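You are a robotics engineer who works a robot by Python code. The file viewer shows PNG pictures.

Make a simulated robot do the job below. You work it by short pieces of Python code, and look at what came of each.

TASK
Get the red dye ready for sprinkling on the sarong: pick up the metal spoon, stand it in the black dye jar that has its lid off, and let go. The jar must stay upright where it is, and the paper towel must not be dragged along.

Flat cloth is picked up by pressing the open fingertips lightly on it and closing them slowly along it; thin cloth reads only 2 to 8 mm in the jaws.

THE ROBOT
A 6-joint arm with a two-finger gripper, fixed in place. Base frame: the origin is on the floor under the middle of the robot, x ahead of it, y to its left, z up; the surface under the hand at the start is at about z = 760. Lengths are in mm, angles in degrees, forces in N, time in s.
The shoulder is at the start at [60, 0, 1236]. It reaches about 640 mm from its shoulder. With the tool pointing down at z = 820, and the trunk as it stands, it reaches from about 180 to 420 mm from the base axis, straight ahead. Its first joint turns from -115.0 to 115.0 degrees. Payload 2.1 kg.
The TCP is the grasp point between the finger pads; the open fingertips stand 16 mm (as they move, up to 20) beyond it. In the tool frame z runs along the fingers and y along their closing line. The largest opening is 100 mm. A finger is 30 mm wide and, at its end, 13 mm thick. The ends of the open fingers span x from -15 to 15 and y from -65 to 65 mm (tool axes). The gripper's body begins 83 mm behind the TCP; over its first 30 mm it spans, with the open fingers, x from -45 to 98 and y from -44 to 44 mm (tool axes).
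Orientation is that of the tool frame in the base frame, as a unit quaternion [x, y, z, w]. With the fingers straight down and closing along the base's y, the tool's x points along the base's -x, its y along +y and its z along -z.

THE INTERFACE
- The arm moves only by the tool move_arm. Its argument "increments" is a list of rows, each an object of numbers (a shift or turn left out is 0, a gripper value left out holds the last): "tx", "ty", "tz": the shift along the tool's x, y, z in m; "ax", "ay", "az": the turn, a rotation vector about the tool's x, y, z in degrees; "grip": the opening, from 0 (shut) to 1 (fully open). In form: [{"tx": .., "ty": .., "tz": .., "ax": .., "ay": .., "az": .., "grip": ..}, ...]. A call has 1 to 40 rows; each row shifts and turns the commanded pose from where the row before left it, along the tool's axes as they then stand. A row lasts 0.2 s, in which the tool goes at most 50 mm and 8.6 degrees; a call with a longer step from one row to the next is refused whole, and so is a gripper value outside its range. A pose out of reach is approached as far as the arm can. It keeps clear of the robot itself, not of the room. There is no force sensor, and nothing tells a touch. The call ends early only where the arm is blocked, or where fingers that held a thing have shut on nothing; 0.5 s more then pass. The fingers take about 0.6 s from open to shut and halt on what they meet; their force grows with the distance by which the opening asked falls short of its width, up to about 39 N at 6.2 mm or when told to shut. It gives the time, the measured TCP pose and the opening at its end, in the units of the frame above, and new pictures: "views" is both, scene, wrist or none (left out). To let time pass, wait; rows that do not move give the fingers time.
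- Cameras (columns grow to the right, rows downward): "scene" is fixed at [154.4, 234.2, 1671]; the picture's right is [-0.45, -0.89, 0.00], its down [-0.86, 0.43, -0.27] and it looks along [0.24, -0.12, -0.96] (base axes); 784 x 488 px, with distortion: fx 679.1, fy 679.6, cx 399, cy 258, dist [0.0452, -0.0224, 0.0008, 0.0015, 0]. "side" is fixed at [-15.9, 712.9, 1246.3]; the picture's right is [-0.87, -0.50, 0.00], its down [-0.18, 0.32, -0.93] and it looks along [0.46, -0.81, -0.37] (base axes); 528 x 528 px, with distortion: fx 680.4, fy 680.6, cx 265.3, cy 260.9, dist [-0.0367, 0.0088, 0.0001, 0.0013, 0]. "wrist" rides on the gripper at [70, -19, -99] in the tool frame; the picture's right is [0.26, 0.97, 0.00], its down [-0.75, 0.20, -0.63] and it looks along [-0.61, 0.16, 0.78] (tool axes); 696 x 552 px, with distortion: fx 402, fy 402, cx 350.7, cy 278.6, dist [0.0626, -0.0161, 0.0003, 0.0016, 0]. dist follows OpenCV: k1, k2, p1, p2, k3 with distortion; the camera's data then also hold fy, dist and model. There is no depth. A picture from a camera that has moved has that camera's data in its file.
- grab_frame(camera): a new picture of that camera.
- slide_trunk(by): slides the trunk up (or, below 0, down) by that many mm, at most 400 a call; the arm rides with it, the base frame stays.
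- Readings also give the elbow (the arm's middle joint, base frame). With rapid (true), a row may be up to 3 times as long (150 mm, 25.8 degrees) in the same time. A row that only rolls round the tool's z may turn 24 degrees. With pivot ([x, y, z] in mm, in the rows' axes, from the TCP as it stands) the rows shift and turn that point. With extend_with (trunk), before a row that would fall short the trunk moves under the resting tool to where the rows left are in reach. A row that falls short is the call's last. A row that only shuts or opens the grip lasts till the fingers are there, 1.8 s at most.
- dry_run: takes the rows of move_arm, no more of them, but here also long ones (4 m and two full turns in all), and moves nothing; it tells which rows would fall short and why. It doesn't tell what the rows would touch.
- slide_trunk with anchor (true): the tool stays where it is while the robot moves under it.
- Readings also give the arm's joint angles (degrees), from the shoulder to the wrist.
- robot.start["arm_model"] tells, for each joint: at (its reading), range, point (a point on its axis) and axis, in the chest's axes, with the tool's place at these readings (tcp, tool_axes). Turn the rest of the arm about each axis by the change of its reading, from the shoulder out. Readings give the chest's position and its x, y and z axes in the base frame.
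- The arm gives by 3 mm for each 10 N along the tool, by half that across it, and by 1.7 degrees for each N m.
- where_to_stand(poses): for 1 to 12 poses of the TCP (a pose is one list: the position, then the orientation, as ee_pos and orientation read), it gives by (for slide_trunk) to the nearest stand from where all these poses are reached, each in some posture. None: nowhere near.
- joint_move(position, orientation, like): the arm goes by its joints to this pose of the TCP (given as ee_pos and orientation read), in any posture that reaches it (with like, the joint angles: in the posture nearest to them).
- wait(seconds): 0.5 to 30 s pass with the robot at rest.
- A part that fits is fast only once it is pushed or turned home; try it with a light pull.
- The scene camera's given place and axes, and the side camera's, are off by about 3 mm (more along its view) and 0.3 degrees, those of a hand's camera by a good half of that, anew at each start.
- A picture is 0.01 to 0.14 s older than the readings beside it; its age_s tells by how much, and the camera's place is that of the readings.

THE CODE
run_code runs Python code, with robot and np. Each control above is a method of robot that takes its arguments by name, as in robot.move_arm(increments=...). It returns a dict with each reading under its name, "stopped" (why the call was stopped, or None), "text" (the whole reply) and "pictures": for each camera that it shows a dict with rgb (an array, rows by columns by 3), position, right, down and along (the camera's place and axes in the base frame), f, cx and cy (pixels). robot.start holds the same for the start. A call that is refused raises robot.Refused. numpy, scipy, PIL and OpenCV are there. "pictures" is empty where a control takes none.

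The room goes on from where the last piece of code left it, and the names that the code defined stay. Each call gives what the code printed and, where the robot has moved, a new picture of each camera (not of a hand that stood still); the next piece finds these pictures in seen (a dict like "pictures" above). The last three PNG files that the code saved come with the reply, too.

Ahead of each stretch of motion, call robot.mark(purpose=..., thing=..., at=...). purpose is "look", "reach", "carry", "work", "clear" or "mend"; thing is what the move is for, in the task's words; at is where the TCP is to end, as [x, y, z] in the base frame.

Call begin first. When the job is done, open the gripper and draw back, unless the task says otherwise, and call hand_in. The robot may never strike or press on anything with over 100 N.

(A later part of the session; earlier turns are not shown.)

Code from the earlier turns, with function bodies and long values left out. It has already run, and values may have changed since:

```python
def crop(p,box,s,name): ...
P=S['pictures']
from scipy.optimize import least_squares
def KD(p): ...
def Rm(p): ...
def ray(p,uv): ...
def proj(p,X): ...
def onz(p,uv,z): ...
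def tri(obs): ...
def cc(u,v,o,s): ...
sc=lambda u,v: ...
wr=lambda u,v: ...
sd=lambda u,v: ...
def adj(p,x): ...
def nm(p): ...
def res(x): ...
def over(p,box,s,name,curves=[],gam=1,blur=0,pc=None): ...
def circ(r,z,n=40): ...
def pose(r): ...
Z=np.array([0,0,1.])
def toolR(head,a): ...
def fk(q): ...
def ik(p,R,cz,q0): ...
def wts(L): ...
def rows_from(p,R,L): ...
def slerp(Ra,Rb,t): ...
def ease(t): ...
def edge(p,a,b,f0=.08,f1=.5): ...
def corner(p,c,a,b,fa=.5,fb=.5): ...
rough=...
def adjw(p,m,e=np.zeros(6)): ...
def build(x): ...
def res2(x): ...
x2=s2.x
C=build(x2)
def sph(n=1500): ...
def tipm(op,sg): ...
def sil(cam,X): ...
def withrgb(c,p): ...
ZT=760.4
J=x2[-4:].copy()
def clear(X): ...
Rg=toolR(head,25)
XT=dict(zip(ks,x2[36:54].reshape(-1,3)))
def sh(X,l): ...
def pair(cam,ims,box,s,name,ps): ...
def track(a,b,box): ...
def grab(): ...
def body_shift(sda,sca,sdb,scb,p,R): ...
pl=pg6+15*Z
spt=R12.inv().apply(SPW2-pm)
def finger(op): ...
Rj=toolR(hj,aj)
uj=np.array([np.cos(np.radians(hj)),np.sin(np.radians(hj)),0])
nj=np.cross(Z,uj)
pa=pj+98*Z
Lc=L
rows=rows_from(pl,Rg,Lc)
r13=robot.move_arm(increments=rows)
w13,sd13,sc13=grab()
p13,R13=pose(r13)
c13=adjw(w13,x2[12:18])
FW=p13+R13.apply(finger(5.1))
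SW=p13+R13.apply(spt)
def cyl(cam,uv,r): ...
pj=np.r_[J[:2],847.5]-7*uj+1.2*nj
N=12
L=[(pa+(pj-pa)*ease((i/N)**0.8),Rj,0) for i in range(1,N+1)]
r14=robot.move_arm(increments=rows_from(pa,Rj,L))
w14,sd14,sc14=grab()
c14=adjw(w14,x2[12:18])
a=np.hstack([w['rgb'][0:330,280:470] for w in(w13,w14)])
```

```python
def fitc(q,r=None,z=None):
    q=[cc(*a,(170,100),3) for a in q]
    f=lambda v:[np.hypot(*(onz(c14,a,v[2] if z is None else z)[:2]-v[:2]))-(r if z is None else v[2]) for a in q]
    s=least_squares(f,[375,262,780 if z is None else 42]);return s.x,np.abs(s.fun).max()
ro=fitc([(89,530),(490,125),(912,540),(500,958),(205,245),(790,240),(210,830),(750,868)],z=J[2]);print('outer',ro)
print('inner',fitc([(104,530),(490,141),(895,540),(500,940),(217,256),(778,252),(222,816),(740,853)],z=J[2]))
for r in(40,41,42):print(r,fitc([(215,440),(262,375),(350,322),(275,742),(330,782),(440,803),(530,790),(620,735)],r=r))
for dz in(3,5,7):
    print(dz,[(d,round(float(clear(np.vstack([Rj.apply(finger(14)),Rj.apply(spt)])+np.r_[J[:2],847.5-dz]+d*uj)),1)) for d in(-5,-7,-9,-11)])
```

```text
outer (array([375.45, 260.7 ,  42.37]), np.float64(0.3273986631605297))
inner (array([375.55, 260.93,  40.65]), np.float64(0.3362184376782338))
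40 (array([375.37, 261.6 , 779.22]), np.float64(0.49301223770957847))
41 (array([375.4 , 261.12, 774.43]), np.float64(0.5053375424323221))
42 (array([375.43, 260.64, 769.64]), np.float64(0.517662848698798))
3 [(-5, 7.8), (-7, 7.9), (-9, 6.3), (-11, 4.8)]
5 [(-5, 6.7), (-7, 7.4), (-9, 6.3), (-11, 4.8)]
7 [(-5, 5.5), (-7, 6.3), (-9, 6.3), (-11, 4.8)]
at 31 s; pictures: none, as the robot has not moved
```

```python
pj2=pj-4*Z+0.7*nj
robot.mark(purpose="carry",thing="metal spoon",at=[float(v) for v in pj2])
r15=robot.move_arm(increments=rows_from(pj,Rj,[(pj+(pj2-pj)*ease(i/3),Rj,0) for i in(1,2,3)]));print(r15['ee_pos'],r15['opening'],r15['stopped'])
robot.mark(purpose="clear",thing="metal spoon",at=[float(v) for v in pj2])
r16=robot.move_arm(increments=[{'grip':.16}]);print(r16['text'])
w16,sd16,sc16=grab()
print('jar',track(sd13,sd16,(112,450,200,510)))
over(w16,(170,0,520,440),3,'a.png',[],0.5)
over(sd16,(80,320,280,520),5,'b.png',[],0.7)
```

```text
[379.4, 261.2, 843.6] 5.1 None
t: 33.3
ee_pos: [379.6, 261.1, 844.0]
orientation: [0.916, -0.178, 0.353, 0.068]
opening: 15.9
joint angles: [-59.8, 61.1, 0.0, 76.8, -57.4, 52.0, -57.3]
elbow: [165.7, 179.6, 1137.1]
joints allow a turn about the tool's z of: [230.0, -110.0]
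trunk travel left (down, up): [-691.0, 299.0]
chest position: [-0.0, 0.8, 1056.5]
chest axes: [[1.0, 0.0, 0.0], [0.0, 1.0, -0.0004], [0.0, 0.0004, 1.0]]
jar (0.999, array([ 0.05, -0.  ]))
at 35 s; pictures: scene, wrist, side, a.png, b.png
```

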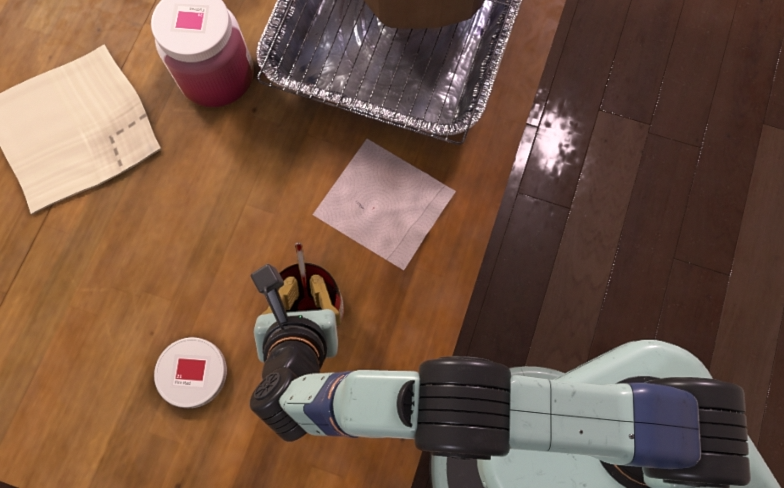

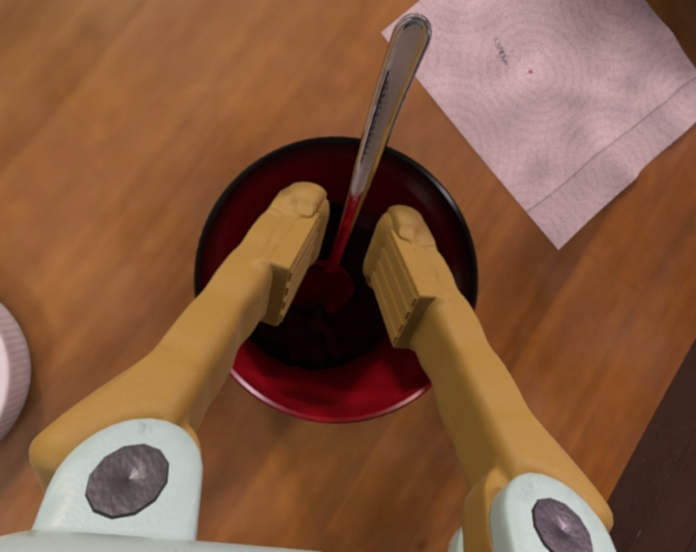

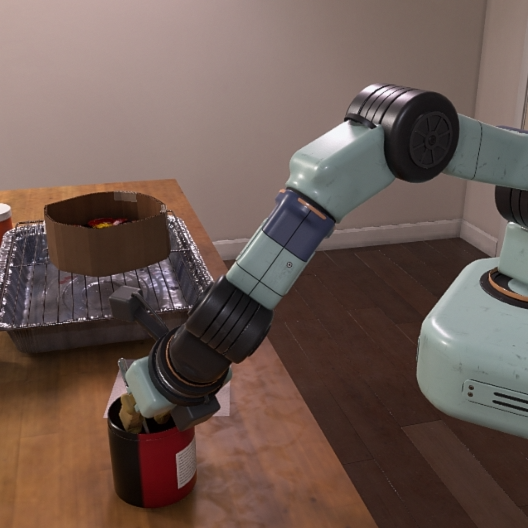

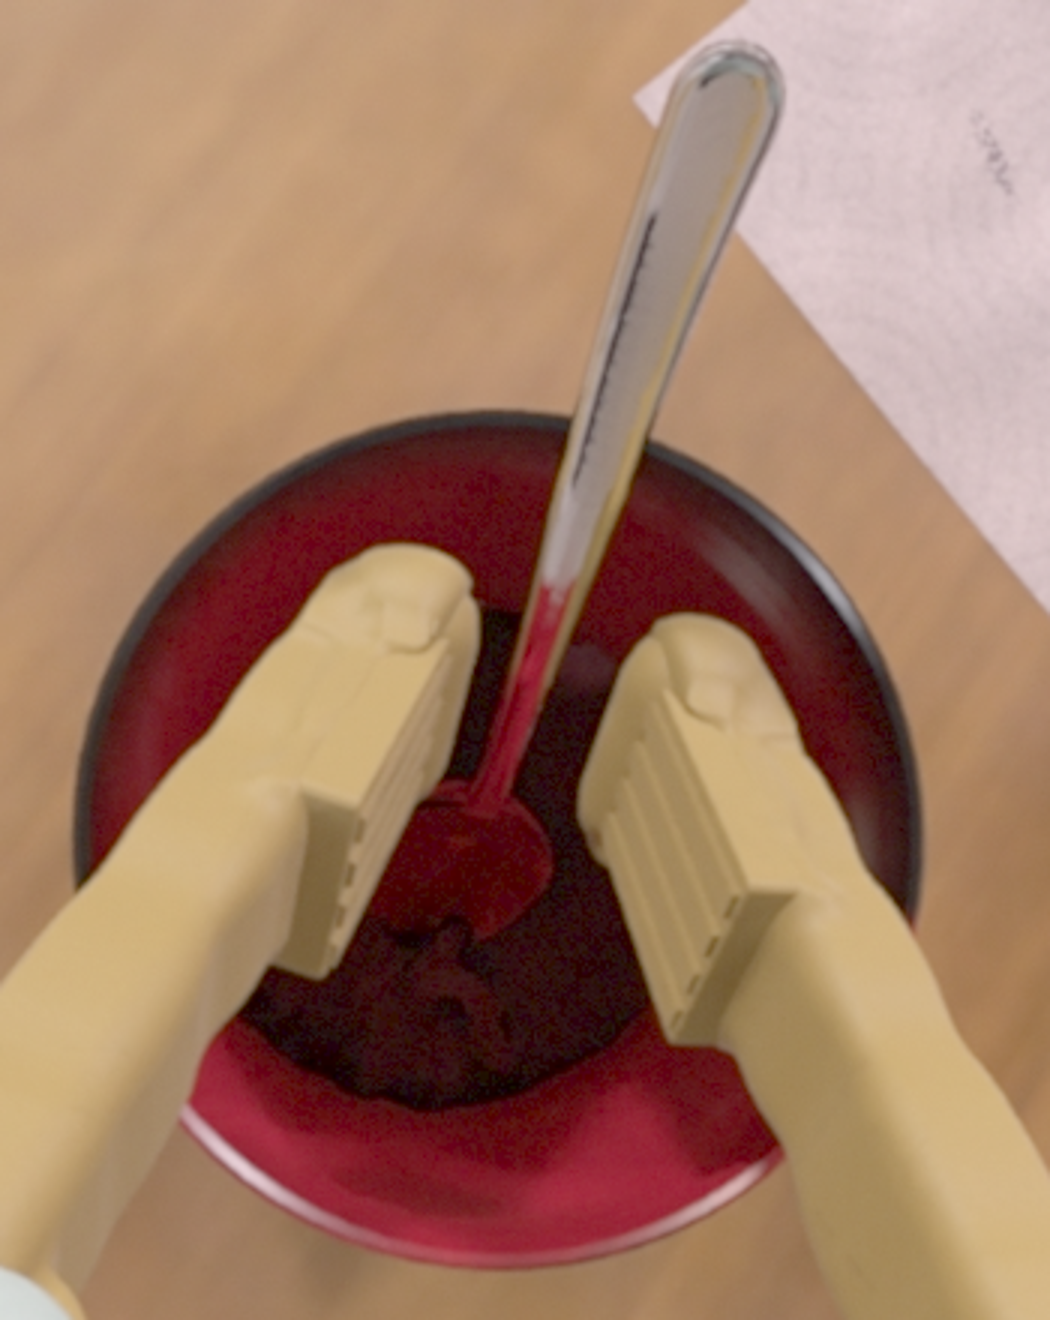

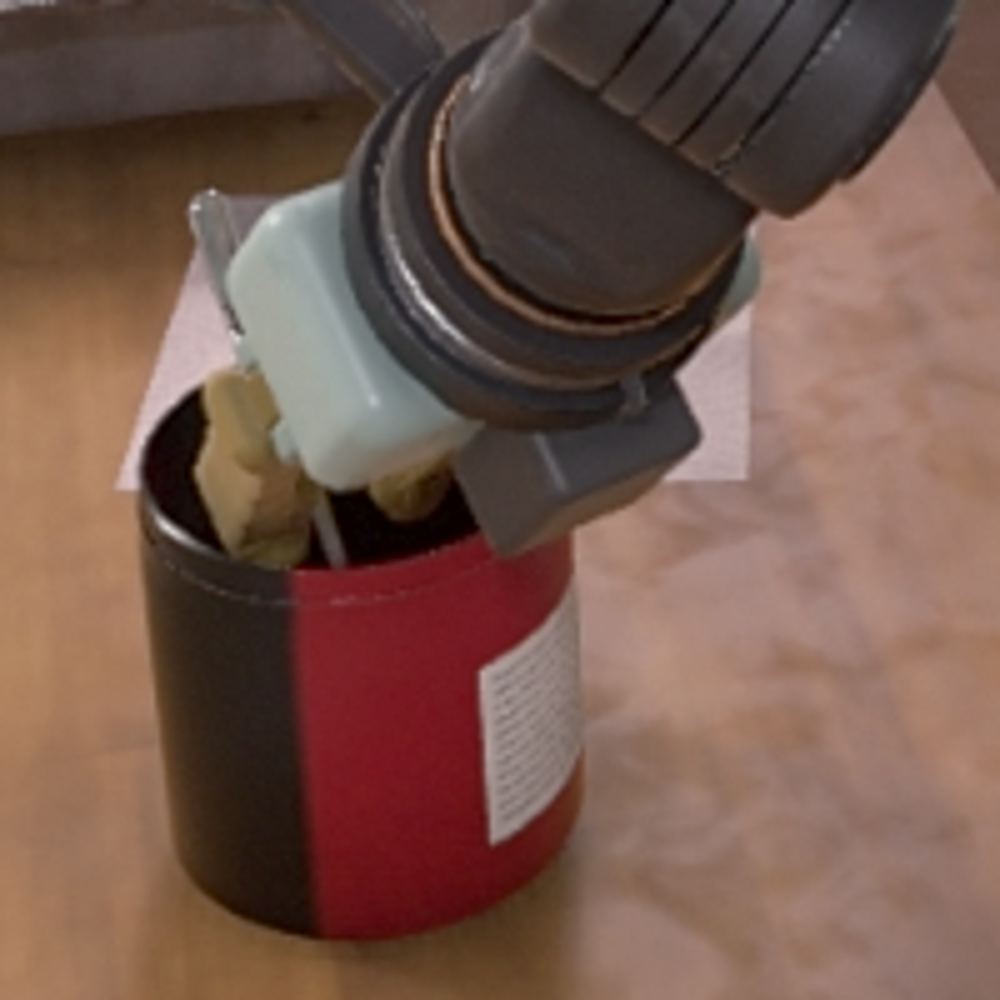

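```python
pe=pj2+135*Z+55*uj
robot.mark(purpose="clear",thing="metal spoon",at=[float(v) for v in pe])
N=12;L=[]
for i in range(1,N+1):
    t=ease(i/N);L.append((pj2+(pe-pj2)*t,Rj,.16 if t<.45 else 1.0))
r17=robot.move_arm(increments=rows_from(pj2,Rj,L));print(r17['text'])
w17,sd17,sc17=grab()
print('jar',track(P['side'],sd17,(112,450,200,510)))
for k,rg in rough['sc'].items():
    i='ABCD'.index(k);nb=[rough['sc'].get(kk,(456,191)) for kk in('ABCD'[i-1],'ABCD'[(i+1)%4])]
    print(k,onz(C['sc'],corner(sc17,rg,*nb),ZT)-XT[k])
over(sd17,(80,320,280,520),5,'a.png',[],0.7)
over(sc17,(250,120,470,360),4,'b.png',[],0.7)
```

```text
t: 37.5
ee_pos: [328.7, 279.2, 979.1]
orientation: [0.917, -0.179, 0.35, 0.068]
opening: 100.0
joint angles: [-68.2, 40.4, 0.0, 75.4, -44.8, 71.1, -71.9]
elbow: [122.6, 151.8, 1207.5]
joints allow a turn about the tool's z of: [240.0, -100.0]
trunk travel left (down, up): [-691.0, 299.0]
chest position: [-0.0, 0.7, 1056.5]
chest axes: [[1.0, 0.0, 0.0], [0.0, 1.0, -0.0003], [0.0, 0.0003, 1.0]]
jar (0.999, array([0.03, 0.01]))
A [-0.94 -1.75 -0.  ]
B [ 0.69 -0.81 -0.  ]
C [ 0.01 -0.26 -0.  ]
at 38 s; pictures: scene, wrist, side, a.png, b.png
```

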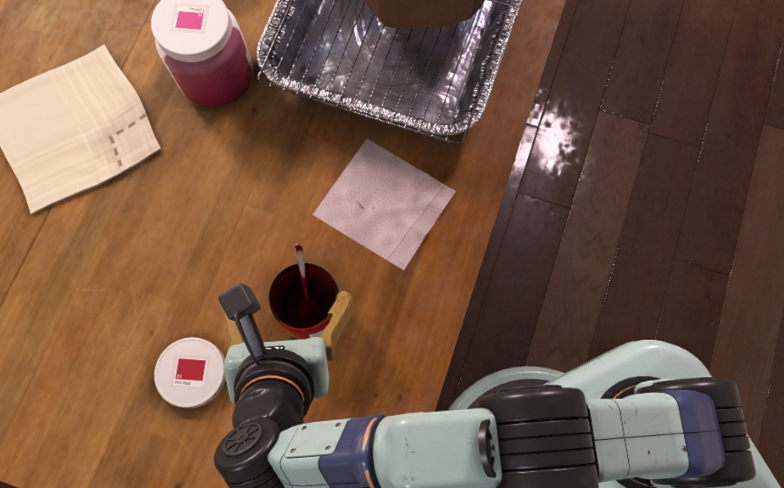

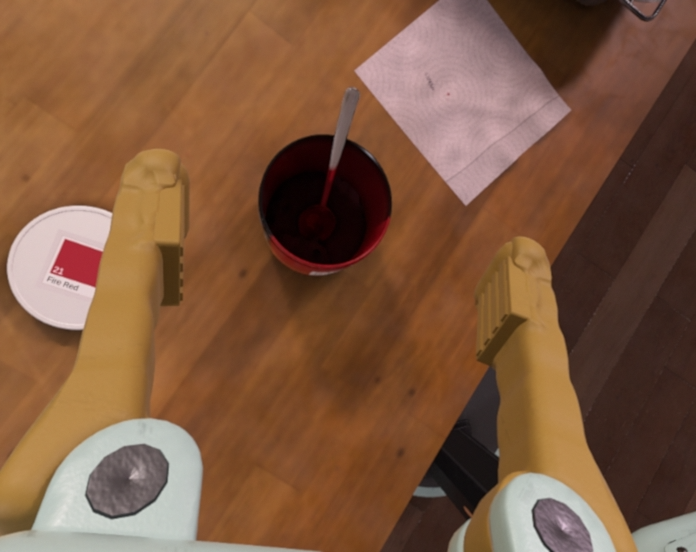

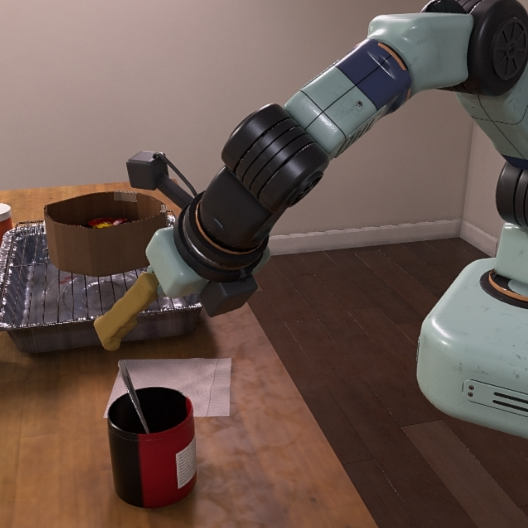

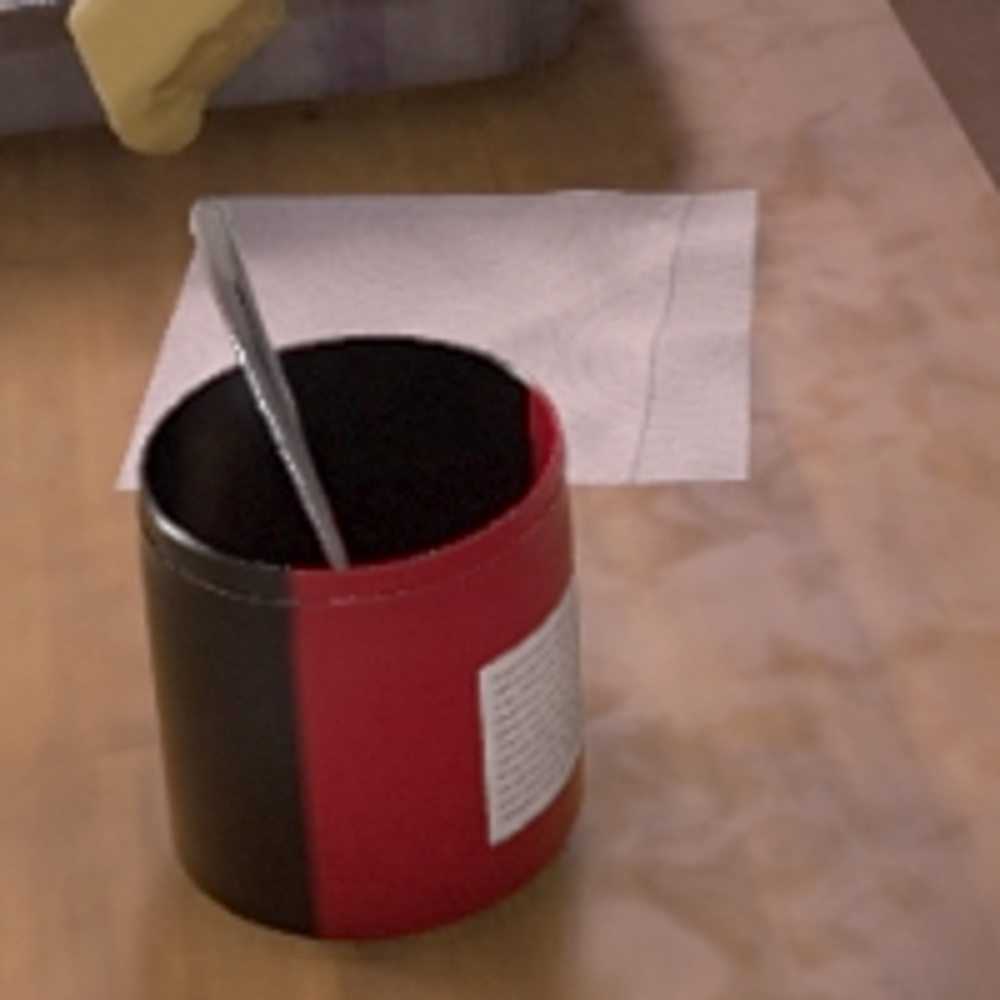

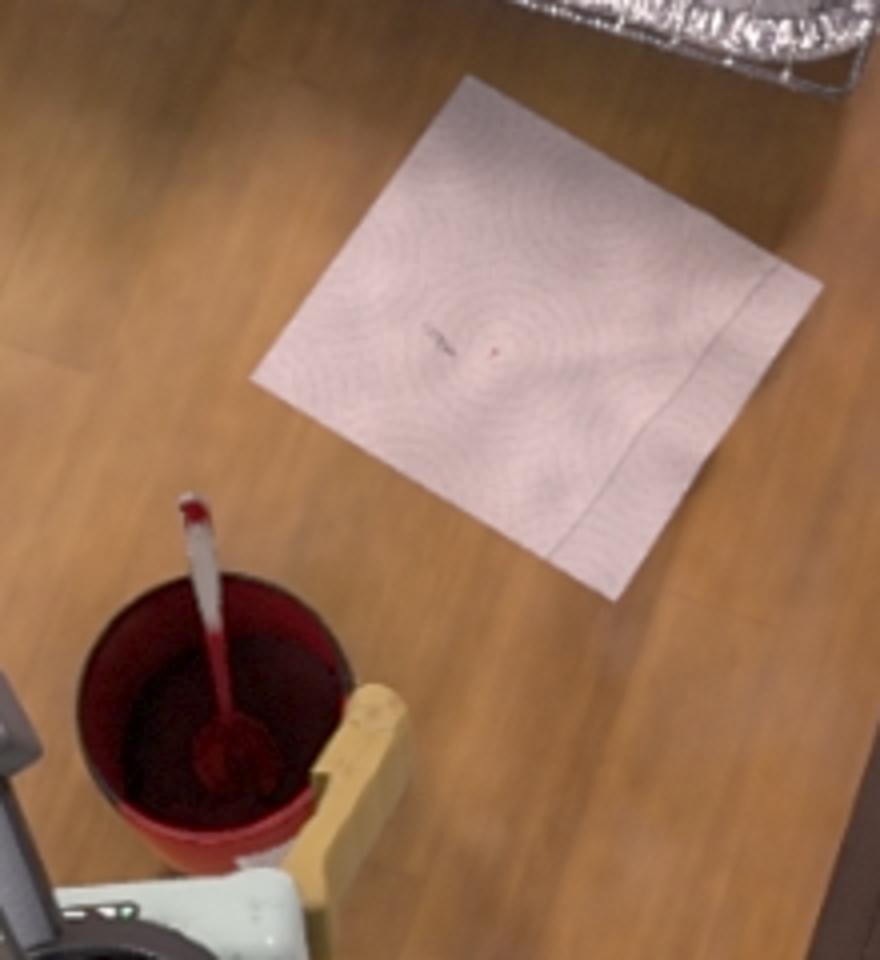

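Request:
hand_in()

```text
Handed in.
```

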